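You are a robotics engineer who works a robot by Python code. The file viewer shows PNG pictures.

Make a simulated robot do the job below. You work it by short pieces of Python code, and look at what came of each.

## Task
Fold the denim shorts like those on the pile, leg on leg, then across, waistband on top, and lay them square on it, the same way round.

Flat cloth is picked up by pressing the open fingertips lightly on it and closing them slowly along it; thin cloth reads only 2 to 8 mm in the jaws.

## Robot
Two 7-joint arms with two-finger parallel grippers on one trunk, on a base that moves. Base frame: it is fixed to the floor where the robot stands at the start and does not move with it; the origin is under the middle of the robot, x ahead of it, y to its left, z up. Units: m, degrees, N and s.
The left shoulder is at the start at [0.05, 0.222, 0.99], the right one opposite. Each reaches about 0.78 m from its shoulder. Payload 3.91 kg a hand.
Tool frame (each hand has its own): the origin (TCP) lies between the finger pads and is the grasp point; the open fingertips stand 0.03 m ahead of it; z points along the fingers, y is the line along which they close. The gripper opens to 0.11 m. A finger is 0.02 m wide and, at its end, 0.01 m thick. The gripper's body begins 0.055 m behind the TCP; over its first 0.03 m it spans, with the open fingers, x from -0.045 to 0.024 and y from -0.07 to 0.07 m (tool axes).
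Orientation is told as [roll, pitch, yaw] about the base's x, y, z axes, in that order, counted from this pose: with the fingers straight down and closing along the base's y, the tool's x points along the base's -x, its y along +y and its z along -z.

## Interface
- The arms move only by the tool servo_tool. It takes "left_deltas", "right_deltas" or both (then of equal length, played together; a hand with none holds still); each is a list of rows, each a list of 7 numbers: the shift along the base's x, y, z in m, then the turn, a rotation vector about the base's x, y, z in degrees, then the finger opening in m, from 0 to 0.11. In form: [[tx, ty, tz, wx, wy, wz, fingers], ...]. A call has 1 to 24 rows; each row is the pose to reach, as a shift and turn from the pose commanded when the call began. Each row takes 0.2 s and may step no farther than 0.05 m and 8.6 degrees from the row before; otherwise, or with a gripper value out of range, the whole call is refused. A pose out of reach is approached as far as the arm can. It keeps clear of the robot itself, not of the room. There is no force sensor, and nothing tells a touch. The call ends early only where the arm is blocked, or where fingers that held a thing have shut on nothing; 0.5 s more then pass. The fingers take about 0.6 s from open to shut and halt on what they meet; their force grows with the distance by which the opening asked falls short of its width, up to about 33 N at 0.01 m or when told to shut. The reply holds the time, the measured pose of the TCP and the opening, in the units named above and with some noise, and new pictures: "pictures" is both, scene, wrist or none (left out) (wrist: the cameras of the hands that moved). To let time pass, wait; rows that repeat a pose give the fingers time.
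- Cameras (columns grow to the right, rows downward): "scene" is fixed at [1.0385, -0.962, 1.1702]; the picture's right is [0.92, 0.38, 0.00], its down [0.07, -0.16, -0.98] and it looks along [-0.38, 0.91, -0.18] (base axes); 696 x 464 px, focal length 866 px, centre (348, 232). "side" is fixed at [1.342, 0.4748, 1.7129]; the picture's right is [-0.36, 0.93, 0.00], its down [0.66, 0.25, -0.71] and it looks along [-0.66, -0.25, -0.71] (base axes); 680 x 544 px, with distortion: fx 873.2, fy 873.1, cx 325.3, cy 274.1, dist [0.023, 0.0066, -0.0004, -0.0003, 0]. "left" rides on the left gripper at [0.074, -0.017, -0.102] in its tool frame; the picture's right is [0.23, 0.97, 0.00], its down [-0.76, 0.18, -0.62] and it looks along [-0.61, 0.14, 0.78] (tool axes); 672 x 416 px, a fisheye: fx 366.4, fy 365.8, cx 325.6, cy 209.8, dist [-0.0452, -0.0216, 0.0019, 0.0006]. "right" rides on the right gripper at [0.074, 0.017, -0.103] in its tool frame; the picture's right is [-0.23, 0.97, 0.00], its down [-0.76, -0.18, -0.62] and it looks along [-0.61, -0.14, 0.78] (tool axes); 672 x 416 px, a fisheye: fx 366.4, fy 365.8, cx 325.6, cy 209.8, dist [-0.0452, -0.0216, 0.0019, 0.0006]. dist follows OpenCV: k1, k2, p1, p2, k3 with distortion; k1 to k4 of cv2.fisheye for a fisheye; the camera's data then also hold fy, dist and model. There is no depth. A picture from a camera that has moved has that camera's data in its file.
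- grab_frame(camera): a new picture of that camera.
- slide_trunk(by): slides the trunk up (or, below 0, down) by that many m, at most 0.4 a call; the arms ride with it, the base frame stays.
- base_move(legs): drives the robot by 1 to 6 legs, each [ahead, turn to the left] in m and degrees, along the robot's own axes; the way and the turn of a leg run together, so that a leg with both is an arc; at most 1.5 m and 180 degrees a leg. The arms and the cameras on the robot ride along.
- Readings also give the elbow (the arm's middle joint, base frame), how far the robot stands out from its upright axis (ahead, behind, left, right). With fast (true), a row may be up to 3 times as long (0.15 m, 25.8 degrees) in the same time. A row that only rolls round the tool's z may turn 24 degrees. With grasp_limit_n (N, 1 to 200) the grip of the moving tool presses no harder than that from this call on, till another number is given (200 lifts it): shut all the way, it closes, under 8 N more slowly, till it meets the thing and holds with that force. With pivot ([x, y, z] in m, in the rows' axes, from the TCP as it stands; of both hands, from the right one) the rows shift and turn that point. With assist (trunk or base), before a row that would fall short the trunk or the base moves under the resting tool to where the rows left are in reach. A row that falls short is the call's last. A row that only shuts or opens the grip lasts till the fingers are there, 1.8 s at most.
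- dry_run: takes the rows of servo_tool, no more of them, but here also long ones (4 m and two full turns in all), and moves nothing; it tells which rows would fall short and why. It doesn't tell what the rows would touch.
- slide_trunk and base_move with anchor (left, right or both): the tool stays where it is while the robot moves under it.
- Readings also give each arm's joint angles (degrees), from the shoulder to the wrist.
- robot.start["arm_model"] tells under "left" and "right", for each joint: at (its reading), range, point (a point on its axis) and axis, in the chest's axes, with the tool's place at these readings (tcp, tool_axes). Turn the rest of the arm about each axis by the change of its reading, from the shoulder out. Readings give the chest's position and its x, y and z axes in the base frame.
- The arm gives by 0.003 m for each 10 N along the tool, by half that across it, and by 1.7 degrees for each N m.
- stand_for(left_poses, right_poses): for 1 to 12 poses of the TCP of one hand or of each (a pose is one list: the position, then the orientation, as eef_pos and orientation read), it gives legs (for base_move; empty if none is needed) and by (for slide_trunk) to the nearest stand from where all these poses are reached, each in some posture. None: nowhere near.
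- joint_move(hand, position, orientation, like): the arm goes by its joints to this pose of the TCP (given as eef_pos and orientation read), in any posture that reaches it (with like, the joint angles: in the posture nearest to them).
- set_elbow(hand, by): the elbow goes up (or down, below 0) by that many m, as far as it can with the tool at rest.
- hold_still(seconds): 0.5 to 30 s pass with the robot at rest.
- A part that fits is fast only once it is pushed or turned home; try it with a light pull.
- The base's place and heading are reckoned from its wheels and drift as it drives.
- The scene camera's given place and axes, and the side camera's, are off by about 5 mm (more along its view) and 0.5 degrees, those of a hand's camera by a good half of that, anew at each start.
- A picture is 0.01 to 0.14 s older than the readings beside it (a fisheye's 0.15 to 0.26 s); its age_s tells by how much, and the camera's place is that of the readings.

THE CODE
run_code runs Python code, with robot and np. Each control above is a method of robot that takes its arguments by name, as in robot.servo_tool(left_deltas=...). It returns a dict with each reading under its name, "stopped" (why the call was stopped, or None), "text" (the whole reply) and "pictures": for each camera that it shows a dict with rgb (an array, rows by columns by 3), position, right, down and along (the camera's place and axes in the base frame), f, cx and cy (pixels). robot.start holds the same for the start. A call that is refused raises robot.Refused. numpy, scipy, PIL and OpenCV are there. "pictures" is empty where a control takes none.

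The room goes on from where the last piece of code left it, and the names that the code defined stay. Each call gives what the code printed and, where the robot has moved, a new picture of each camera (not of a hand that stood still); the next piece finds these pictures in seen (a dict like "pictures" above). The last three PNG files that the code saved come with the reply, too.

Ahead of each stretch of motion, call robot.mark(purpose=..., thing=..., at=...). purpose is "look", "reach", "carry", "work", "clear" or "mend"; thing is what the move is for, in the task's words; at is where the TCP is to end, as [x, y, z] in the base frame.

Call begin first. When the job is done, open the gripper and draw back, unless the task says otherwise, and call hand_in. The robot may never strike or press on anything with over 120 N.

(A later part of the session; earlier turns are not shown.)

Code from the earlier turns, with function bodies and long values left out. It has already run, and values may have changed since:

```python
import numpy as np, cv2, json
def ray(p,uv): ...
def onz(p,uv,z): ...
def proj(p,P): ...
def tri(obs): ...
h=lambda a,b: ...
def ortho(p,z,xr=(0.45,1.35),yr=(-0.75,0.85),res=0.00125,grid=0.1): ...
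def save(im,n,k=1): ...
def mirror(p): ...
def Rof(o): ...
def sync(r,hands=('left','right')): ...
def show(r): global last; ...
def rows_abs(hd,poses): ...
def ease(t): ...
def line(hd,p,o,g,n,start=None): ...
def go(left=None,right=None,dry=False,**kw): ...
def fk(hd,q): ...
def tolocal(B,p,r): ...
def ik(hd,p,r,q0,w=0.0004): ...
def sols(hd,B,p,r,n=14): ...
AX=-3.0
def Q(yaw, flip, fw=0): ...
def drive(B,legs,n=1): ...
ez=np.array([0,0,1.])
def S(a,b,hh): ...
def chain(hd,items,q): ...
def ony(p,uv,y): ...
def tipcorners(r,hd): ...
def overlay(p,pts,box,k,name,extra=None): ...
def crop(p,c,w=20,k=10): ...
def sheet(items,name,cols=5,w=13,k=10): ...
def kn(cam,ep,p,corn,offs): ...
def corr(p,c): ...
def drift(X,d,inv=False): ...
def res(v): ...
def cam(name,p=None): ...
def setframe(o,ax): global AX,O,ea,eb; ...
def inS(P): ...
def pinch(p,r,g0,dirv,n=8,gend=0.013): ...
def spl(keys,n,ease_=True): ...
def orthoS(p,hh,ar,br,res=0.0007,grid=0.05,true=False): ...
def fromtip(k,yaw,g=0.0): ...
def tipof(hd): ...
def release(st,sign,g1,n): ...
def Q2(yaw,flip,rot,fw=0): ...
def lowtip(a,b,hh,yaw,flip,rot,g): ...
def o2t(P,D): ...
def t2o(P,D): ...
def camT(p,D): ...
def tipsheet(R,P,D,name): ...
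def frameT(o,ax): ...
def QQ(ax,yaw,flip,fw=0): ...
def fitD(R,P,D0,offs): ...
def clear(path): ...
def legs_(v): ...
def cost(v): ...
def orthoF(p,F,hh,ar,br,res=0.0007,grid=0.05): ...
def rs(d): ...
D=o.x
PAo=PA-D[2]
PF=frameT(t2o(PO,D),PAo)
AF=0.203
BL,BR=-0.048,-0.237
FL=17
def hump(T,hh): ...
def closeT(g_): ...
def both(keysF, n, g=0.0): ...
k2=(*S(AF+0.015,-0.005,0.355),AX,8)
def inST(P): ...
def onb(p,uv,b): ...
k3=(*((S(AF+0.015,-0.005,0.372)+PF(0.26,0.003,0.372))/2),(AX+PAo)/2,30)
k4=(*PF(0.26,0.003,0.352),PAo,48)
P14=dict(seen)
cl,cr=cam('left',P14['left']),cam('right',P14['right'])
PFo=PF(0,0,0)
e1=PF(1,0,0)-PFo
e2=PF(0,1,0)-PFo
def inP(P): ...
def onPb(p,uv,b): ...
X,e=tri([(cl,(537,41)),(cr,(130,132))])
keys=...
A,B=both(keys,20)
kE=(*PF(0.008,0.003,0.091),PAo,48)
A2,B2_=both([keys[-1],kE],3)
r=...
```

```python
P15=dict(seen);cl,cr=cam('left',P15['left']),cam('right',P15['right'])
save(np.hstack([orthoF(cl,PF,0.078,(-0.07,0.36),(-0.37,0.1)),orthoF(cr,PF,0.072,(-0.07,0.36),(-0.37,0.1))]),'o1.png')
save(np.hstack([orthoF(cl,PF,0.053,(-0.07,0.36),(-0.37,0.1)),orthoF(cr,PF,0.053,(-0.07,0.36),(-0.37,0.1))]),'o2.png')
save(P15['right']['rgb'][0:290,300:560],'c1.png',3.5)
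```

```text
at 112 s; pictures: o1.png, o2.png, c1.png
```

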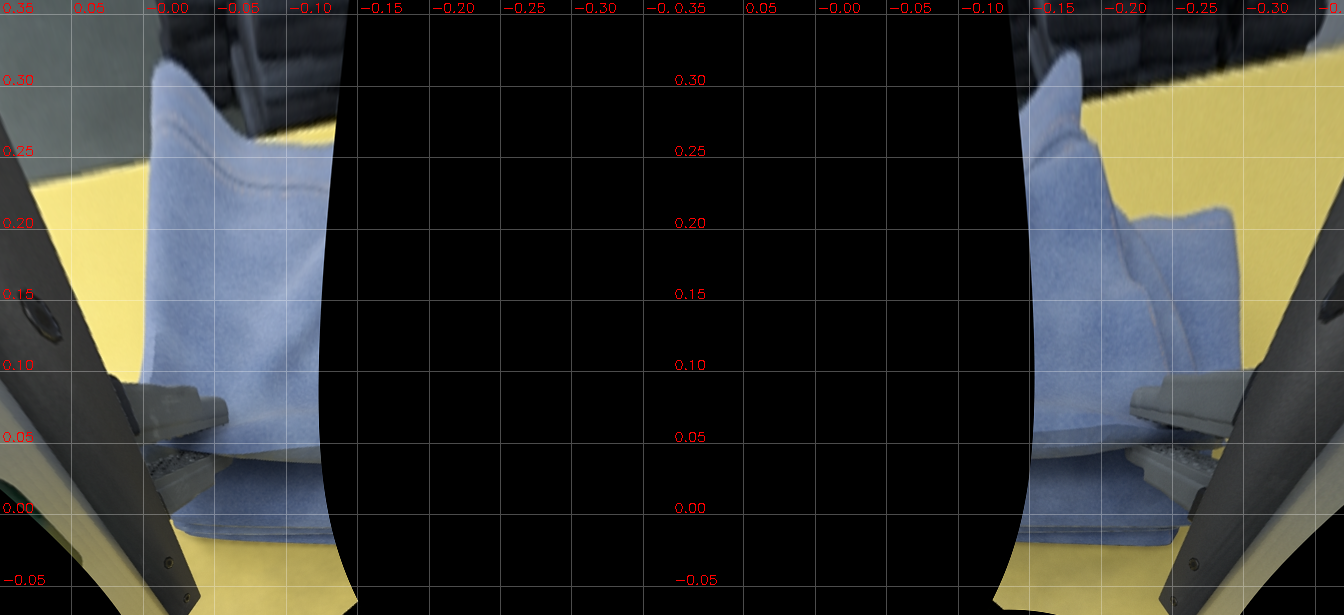

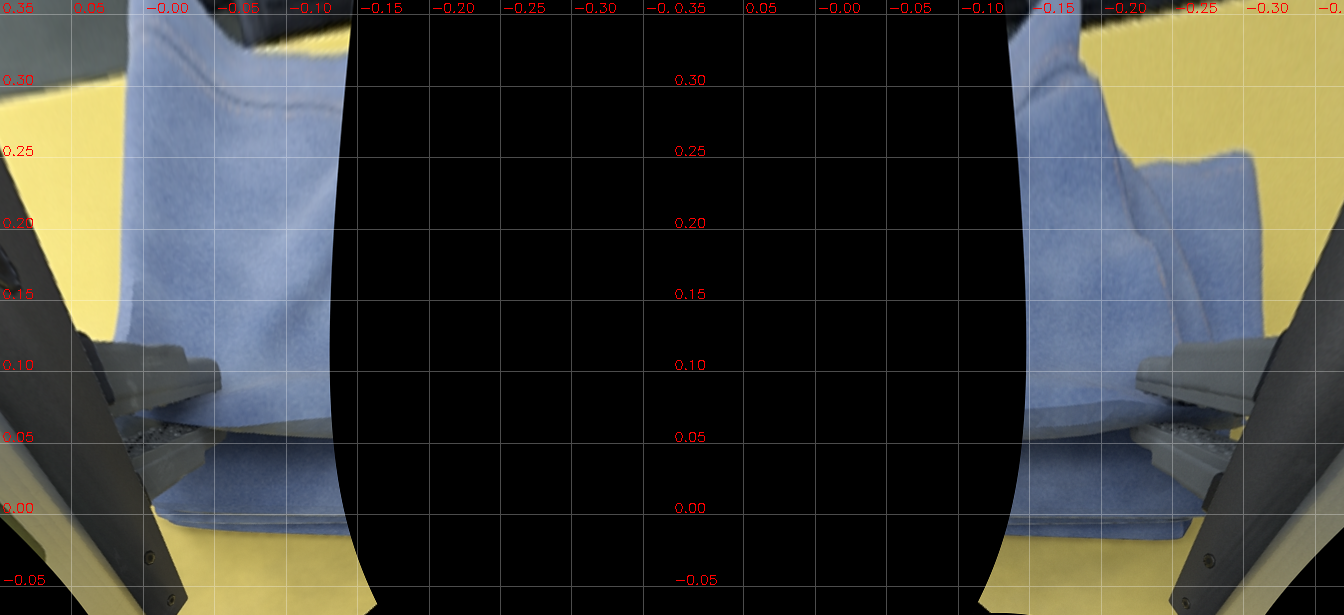

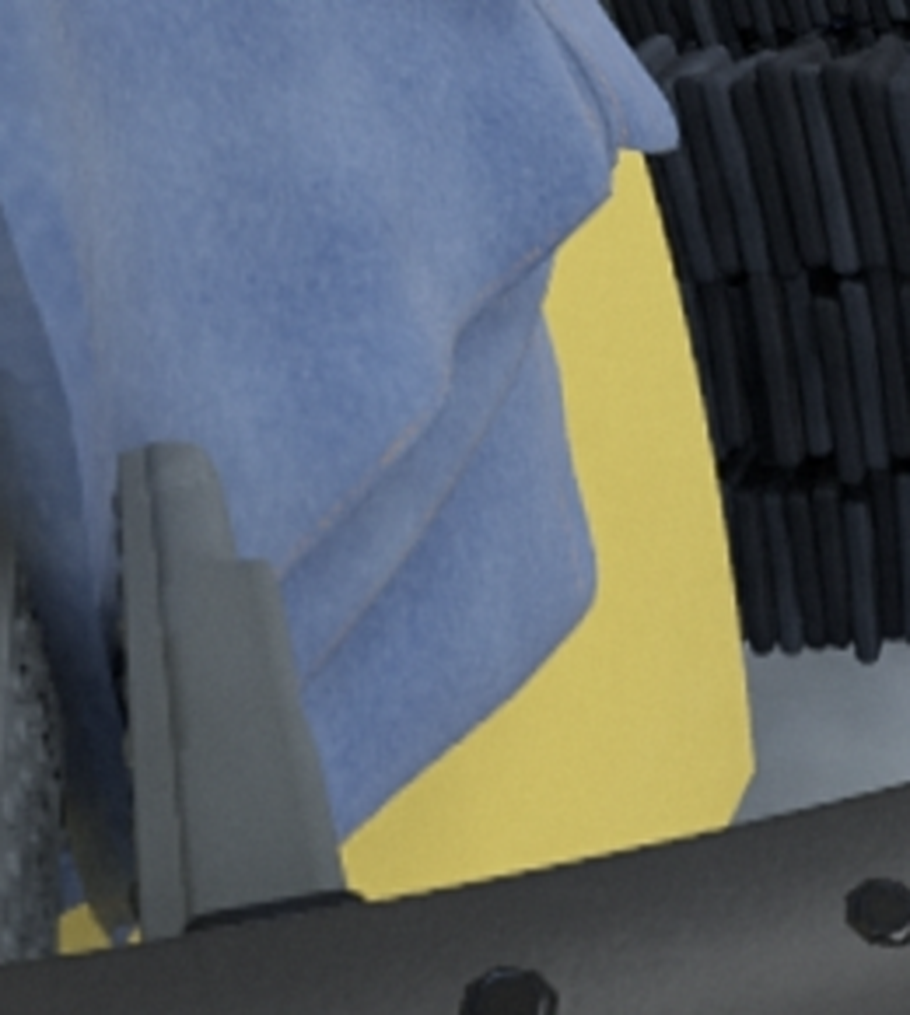

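```python
kE=(*PF(0.008,0.003,0.092),PAo,48);A,B=both([keys[-1],kE],3)
def rel(st):
    p,r,_=st
    T=[(p+e1*(-0.021*f)+ez*0.017*f,r,0.009+0.04*f) for f in(0.25,0.5,0.75,1.0)]
    return T
A+=rel(A[-1]);B+=rel(B[-1])
def outp(st,b,yaw,fl):
    m=(PF(-0.035,b,0.15),QQ(PAo,yaw,fl,42),0.06)
    return line('left',*m,3,start=st)+line('left',PF(0.0,b+(0.03 if yaw>0 else -0.03),0.29),QQ(PAo,yaw,fl*0.7,25),0.11,7,start=m)
A2=outp(A[-1],BL+0.003,90,-FL);B2_=outp(B[-1],BR+0.003,-90,FL)
r=go(left=A+A2,right=B+B2_,dry=True)
if 'every row is in reach' in r['text']:
    robot.mark(purpose='clear',thing='folded denim shorts',at=[float(x) for x in B2_[-1][0]])
    r=go(left=A+A2,right=B+B2_,pictures='none')
    P16={n:robot.grab_frame(camera=n)['pictures'][n] for n in('left','right','scene')}
    cl,cr=cam('left',P16['left']),cam('right',P16['right'])
    save(np.hstack([orthoF(cl,PF,0.078,(-0.07,0.36),(-0.37,0.1)),orthoF(cr,PF,0.078,(-0.07,0.36),(-0.37,0.1))]),'o1.png')
```

```text
right hand would fall short: row 10 (row 10: joint 4 at its end (1 is at the shoulder); short by 0.014 m and 2.0 degrees; another posture of the arm reaches the last pose; with assist the robot looks for a place from which the rows are in reach)
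at 112 s; pictures: scene, side
```

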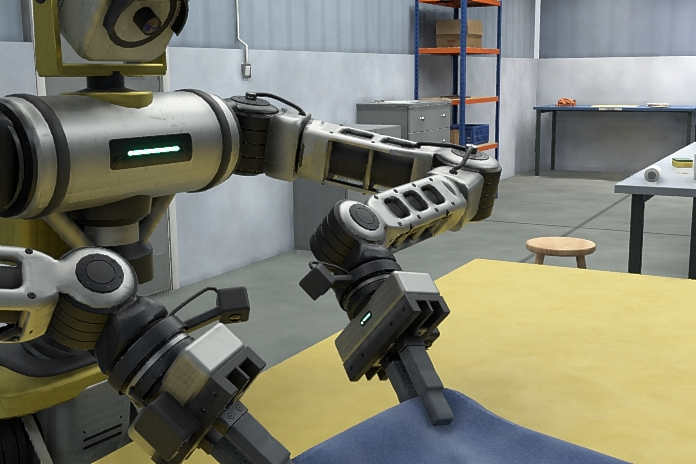

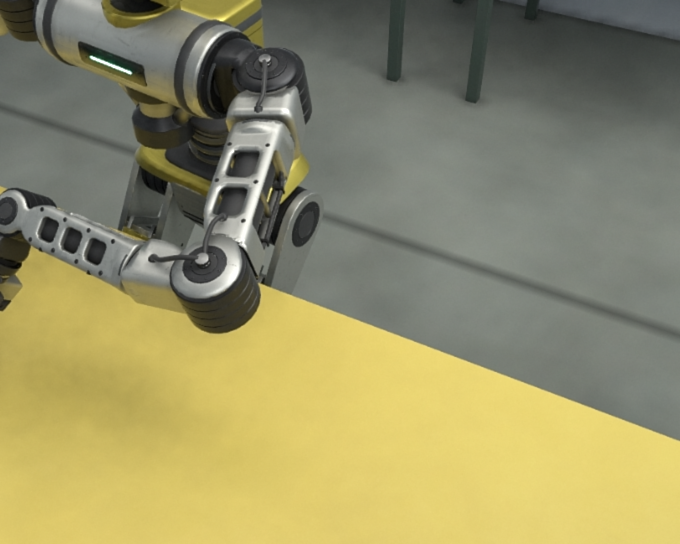

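```python
def outp(st,b,yaw,fl):
    m=(PF(-0.02,b,0.15),QQ(PAo,yaw,fl,33),0.06)
    return line('left',*m,3,start=st)+line('left',PF(0.04,b+(0.02 if yaw>0 else -0.02),0.29),QQ(PAo,yaw,fl*1.4,15),0.11,7,start=m)
A2=outp(A[-1],BL+0.003,90,-FL);B2_=outp(B[-1],BR+0.003,-90,FL)
r=go(left=A+A2,right=B+B2_,dry=True)
if 'every row is in reach' in r['text']:
    robot.mark(purpose='clear',thing='folded denim shorts',at=[float(x) for x in B2_[-1][0]])
    r=go(left=A+A2,right=B+B2_,pictures='none')
    P16={n:robot.grab_frame(camera=n)['pictures'][n] for n in('left','right','scene')}
    cl,cr=cam('left',P16['left']),cam('right',P16['right'])
    save(np.hstack([orthoF(cl,PF,0.078,(-0.07,0.36),(-0.37,0.1)),orthoF(cr,PF,0.078,(-0.07,0.36),(-0.37,0.1))]),'o1.png')
```

```text
every row is in reach
stopped: None t 115.9
left [0.8137, -0.2541, 1.0673] [-16.5, 23.1, 64.0] gap 0.11 J [95.6, 22.8, -69.8, 89.4, -86.1, 84.3, -30.8] elb [0.74, 0.094, 1.124]
right [0.7393, -0.4699, 1.0674] [16.3, 23.0, -102.6] gap 0.1098 J [103.6, 61.8, -79.1, 103.6, -73.3, 83.0, -42.3] elb [0.432, -0.65, 1.13]
base [0.3445, -0.1426, -13.4] chest [0.3453, -0.1408, 1.0894] [-0.331, 0.151]
at 116 s; pictures: scene, right, left, side, o1.png
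```

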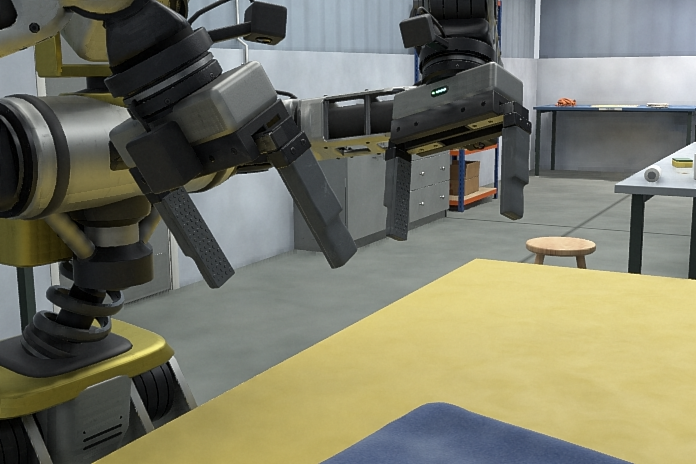

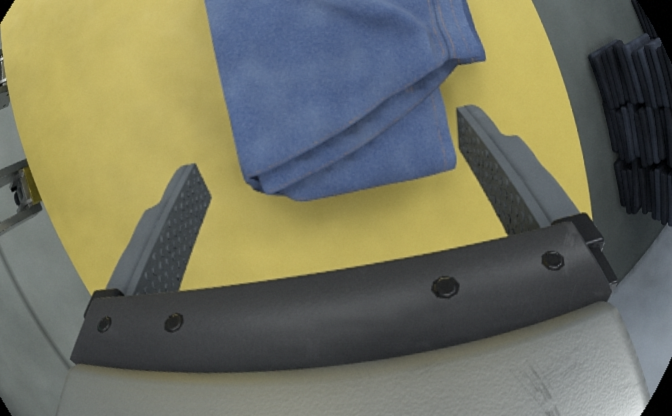

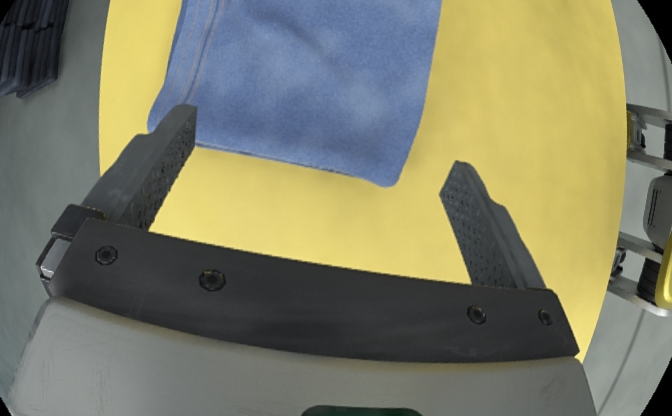

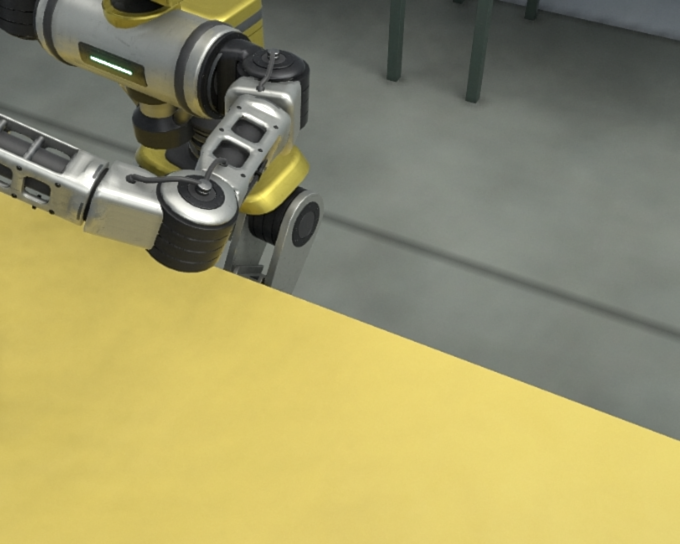

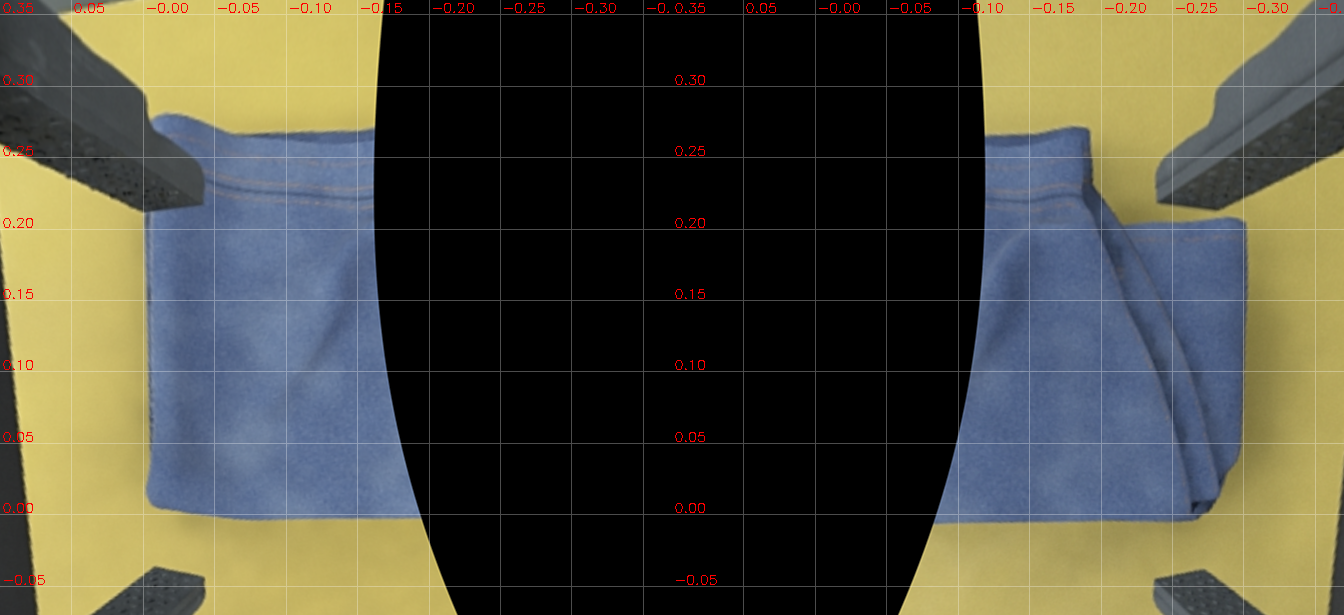

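```python
c15=cam('right',P15['right']);cc=camT(cam('scene',P16['scene']),[0,0,0])
X,e=tri([(c15,(470,168)),(cr,(456,166))]);print('hem corner',inP(X),e)
X,e=tri([(c15,(494,42)),(cr,(486,61))]);print('waist outer corner',inP(X),e)
X,e=tri([(camT(cl,D),(392,183)),(cc,(440,403))]);print('fold inner corner',inP(t2o(X,D)),e)
# plane sweep on the strip both hand cameras see
As=np.arange(0.28,-0.01,-0.001);Bs=np.arange(-0.115,-0.165,-0.001);Am,Bm=np.meshgrid(As,Bs,indexing='ij')
def samp(p,hh):
    uv=(proj(p,PF(Am.reshape(-1,1),Bm.reshape(-1,1),hh))-0.5).reshape(Am.shape+(2,)).astype(np.float32)
    g=cv2.remap(p['rgb'].astype(np.float32).mean(2),uv[...,0],uv[...,1],cv2.INTER_LINEAR,borderMode=cv2.BORDER_REPLICATE)
    return cv2.GaussianBlur(g,(0,0),1.2)-cv2.GaussianBlur(g,(0,0),9)
hs=np.arange(0.05,0.125,0.002);sc=[]
for hh in hs:
    a,b=samp(cl,hh),samp(cr,hh);sc.append([np.corrcoef(a[i:i+45,8:-8].ravel(),b[i:i+45,8:-8].ravel())[0,1] for i in range(20,240,30)])
sc=np.array(sc);print('a',As[42:262:30].round(2));print('h',hs[sc.argmax(0)],sc.max(0).round(2))
save(P16['right']['rgb'][0:220,190:500],'c1.png',4);save(P16['left']['rgb'][0:210,130:460],'c2.png',4)
```

```text
hem corner [ 0.2115 -0.2943  0.0718] [0.0062, 0.0062]
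waist outer corner [ 0.2595 -0.1901  0.093 ] [0.0036, 0.0036]
fold inner corner [ 0.013  -0.0069  0.0908] [0.0039, 0.0039]
a [0.24 0.21 0.18 0.15 0.12 0.09 0.06 0.03]
h [0.084 0.084 0.09  0.088 0.084 0.082 0.082 0.086] [0.86 0.57 0.85 0.9  0.93 0.86 0.52 0.6 ]
at 116 s; pictures: c1.png, c2.png
```

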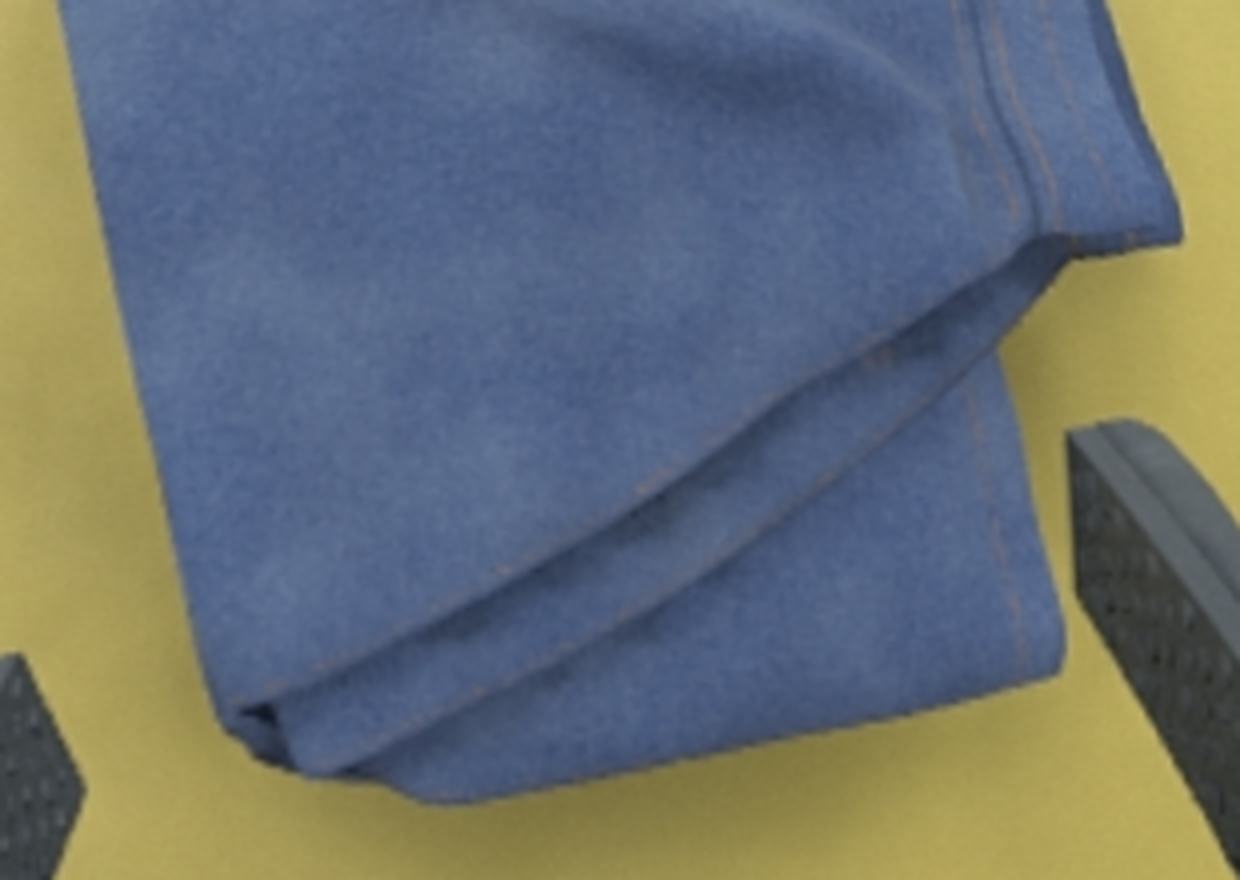

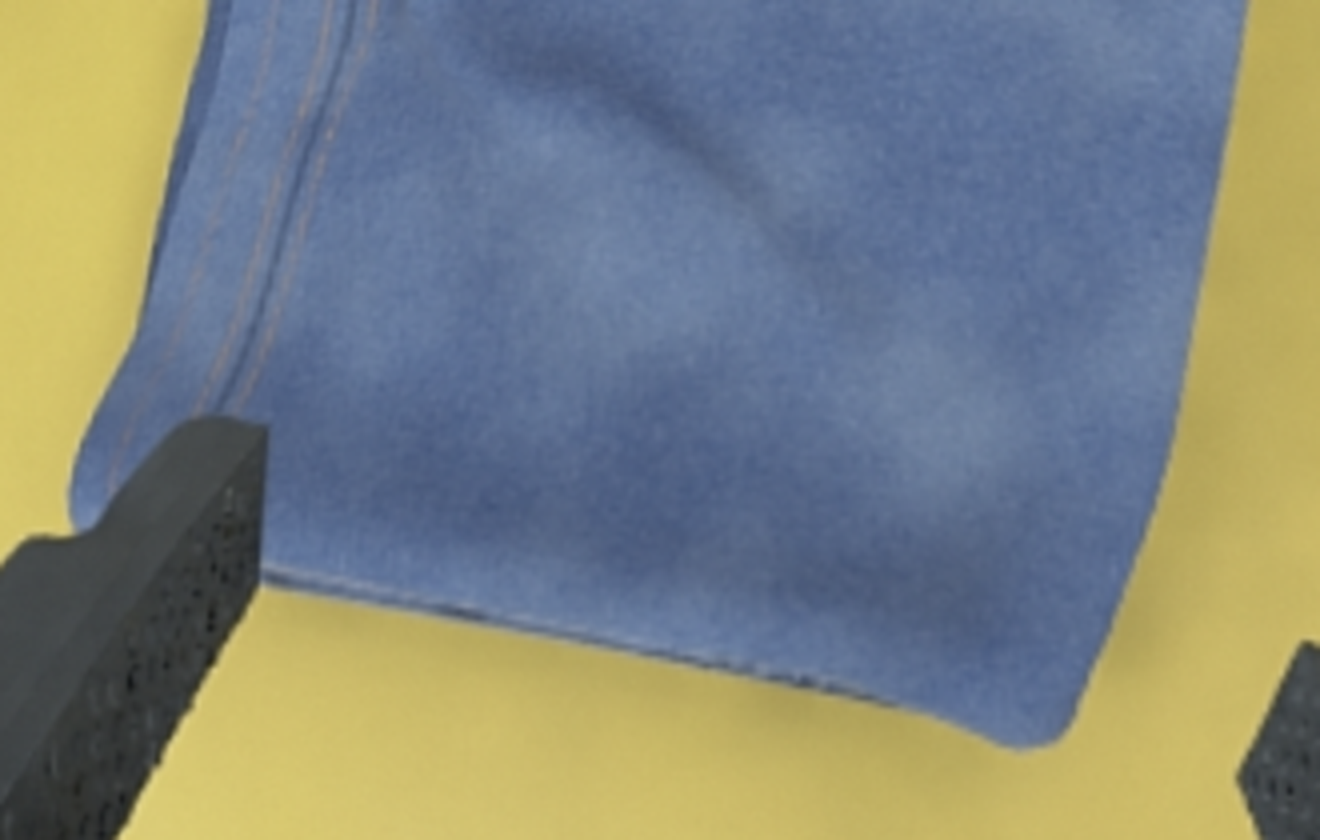

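Request:
hand_in()

```text
Handed in.
```

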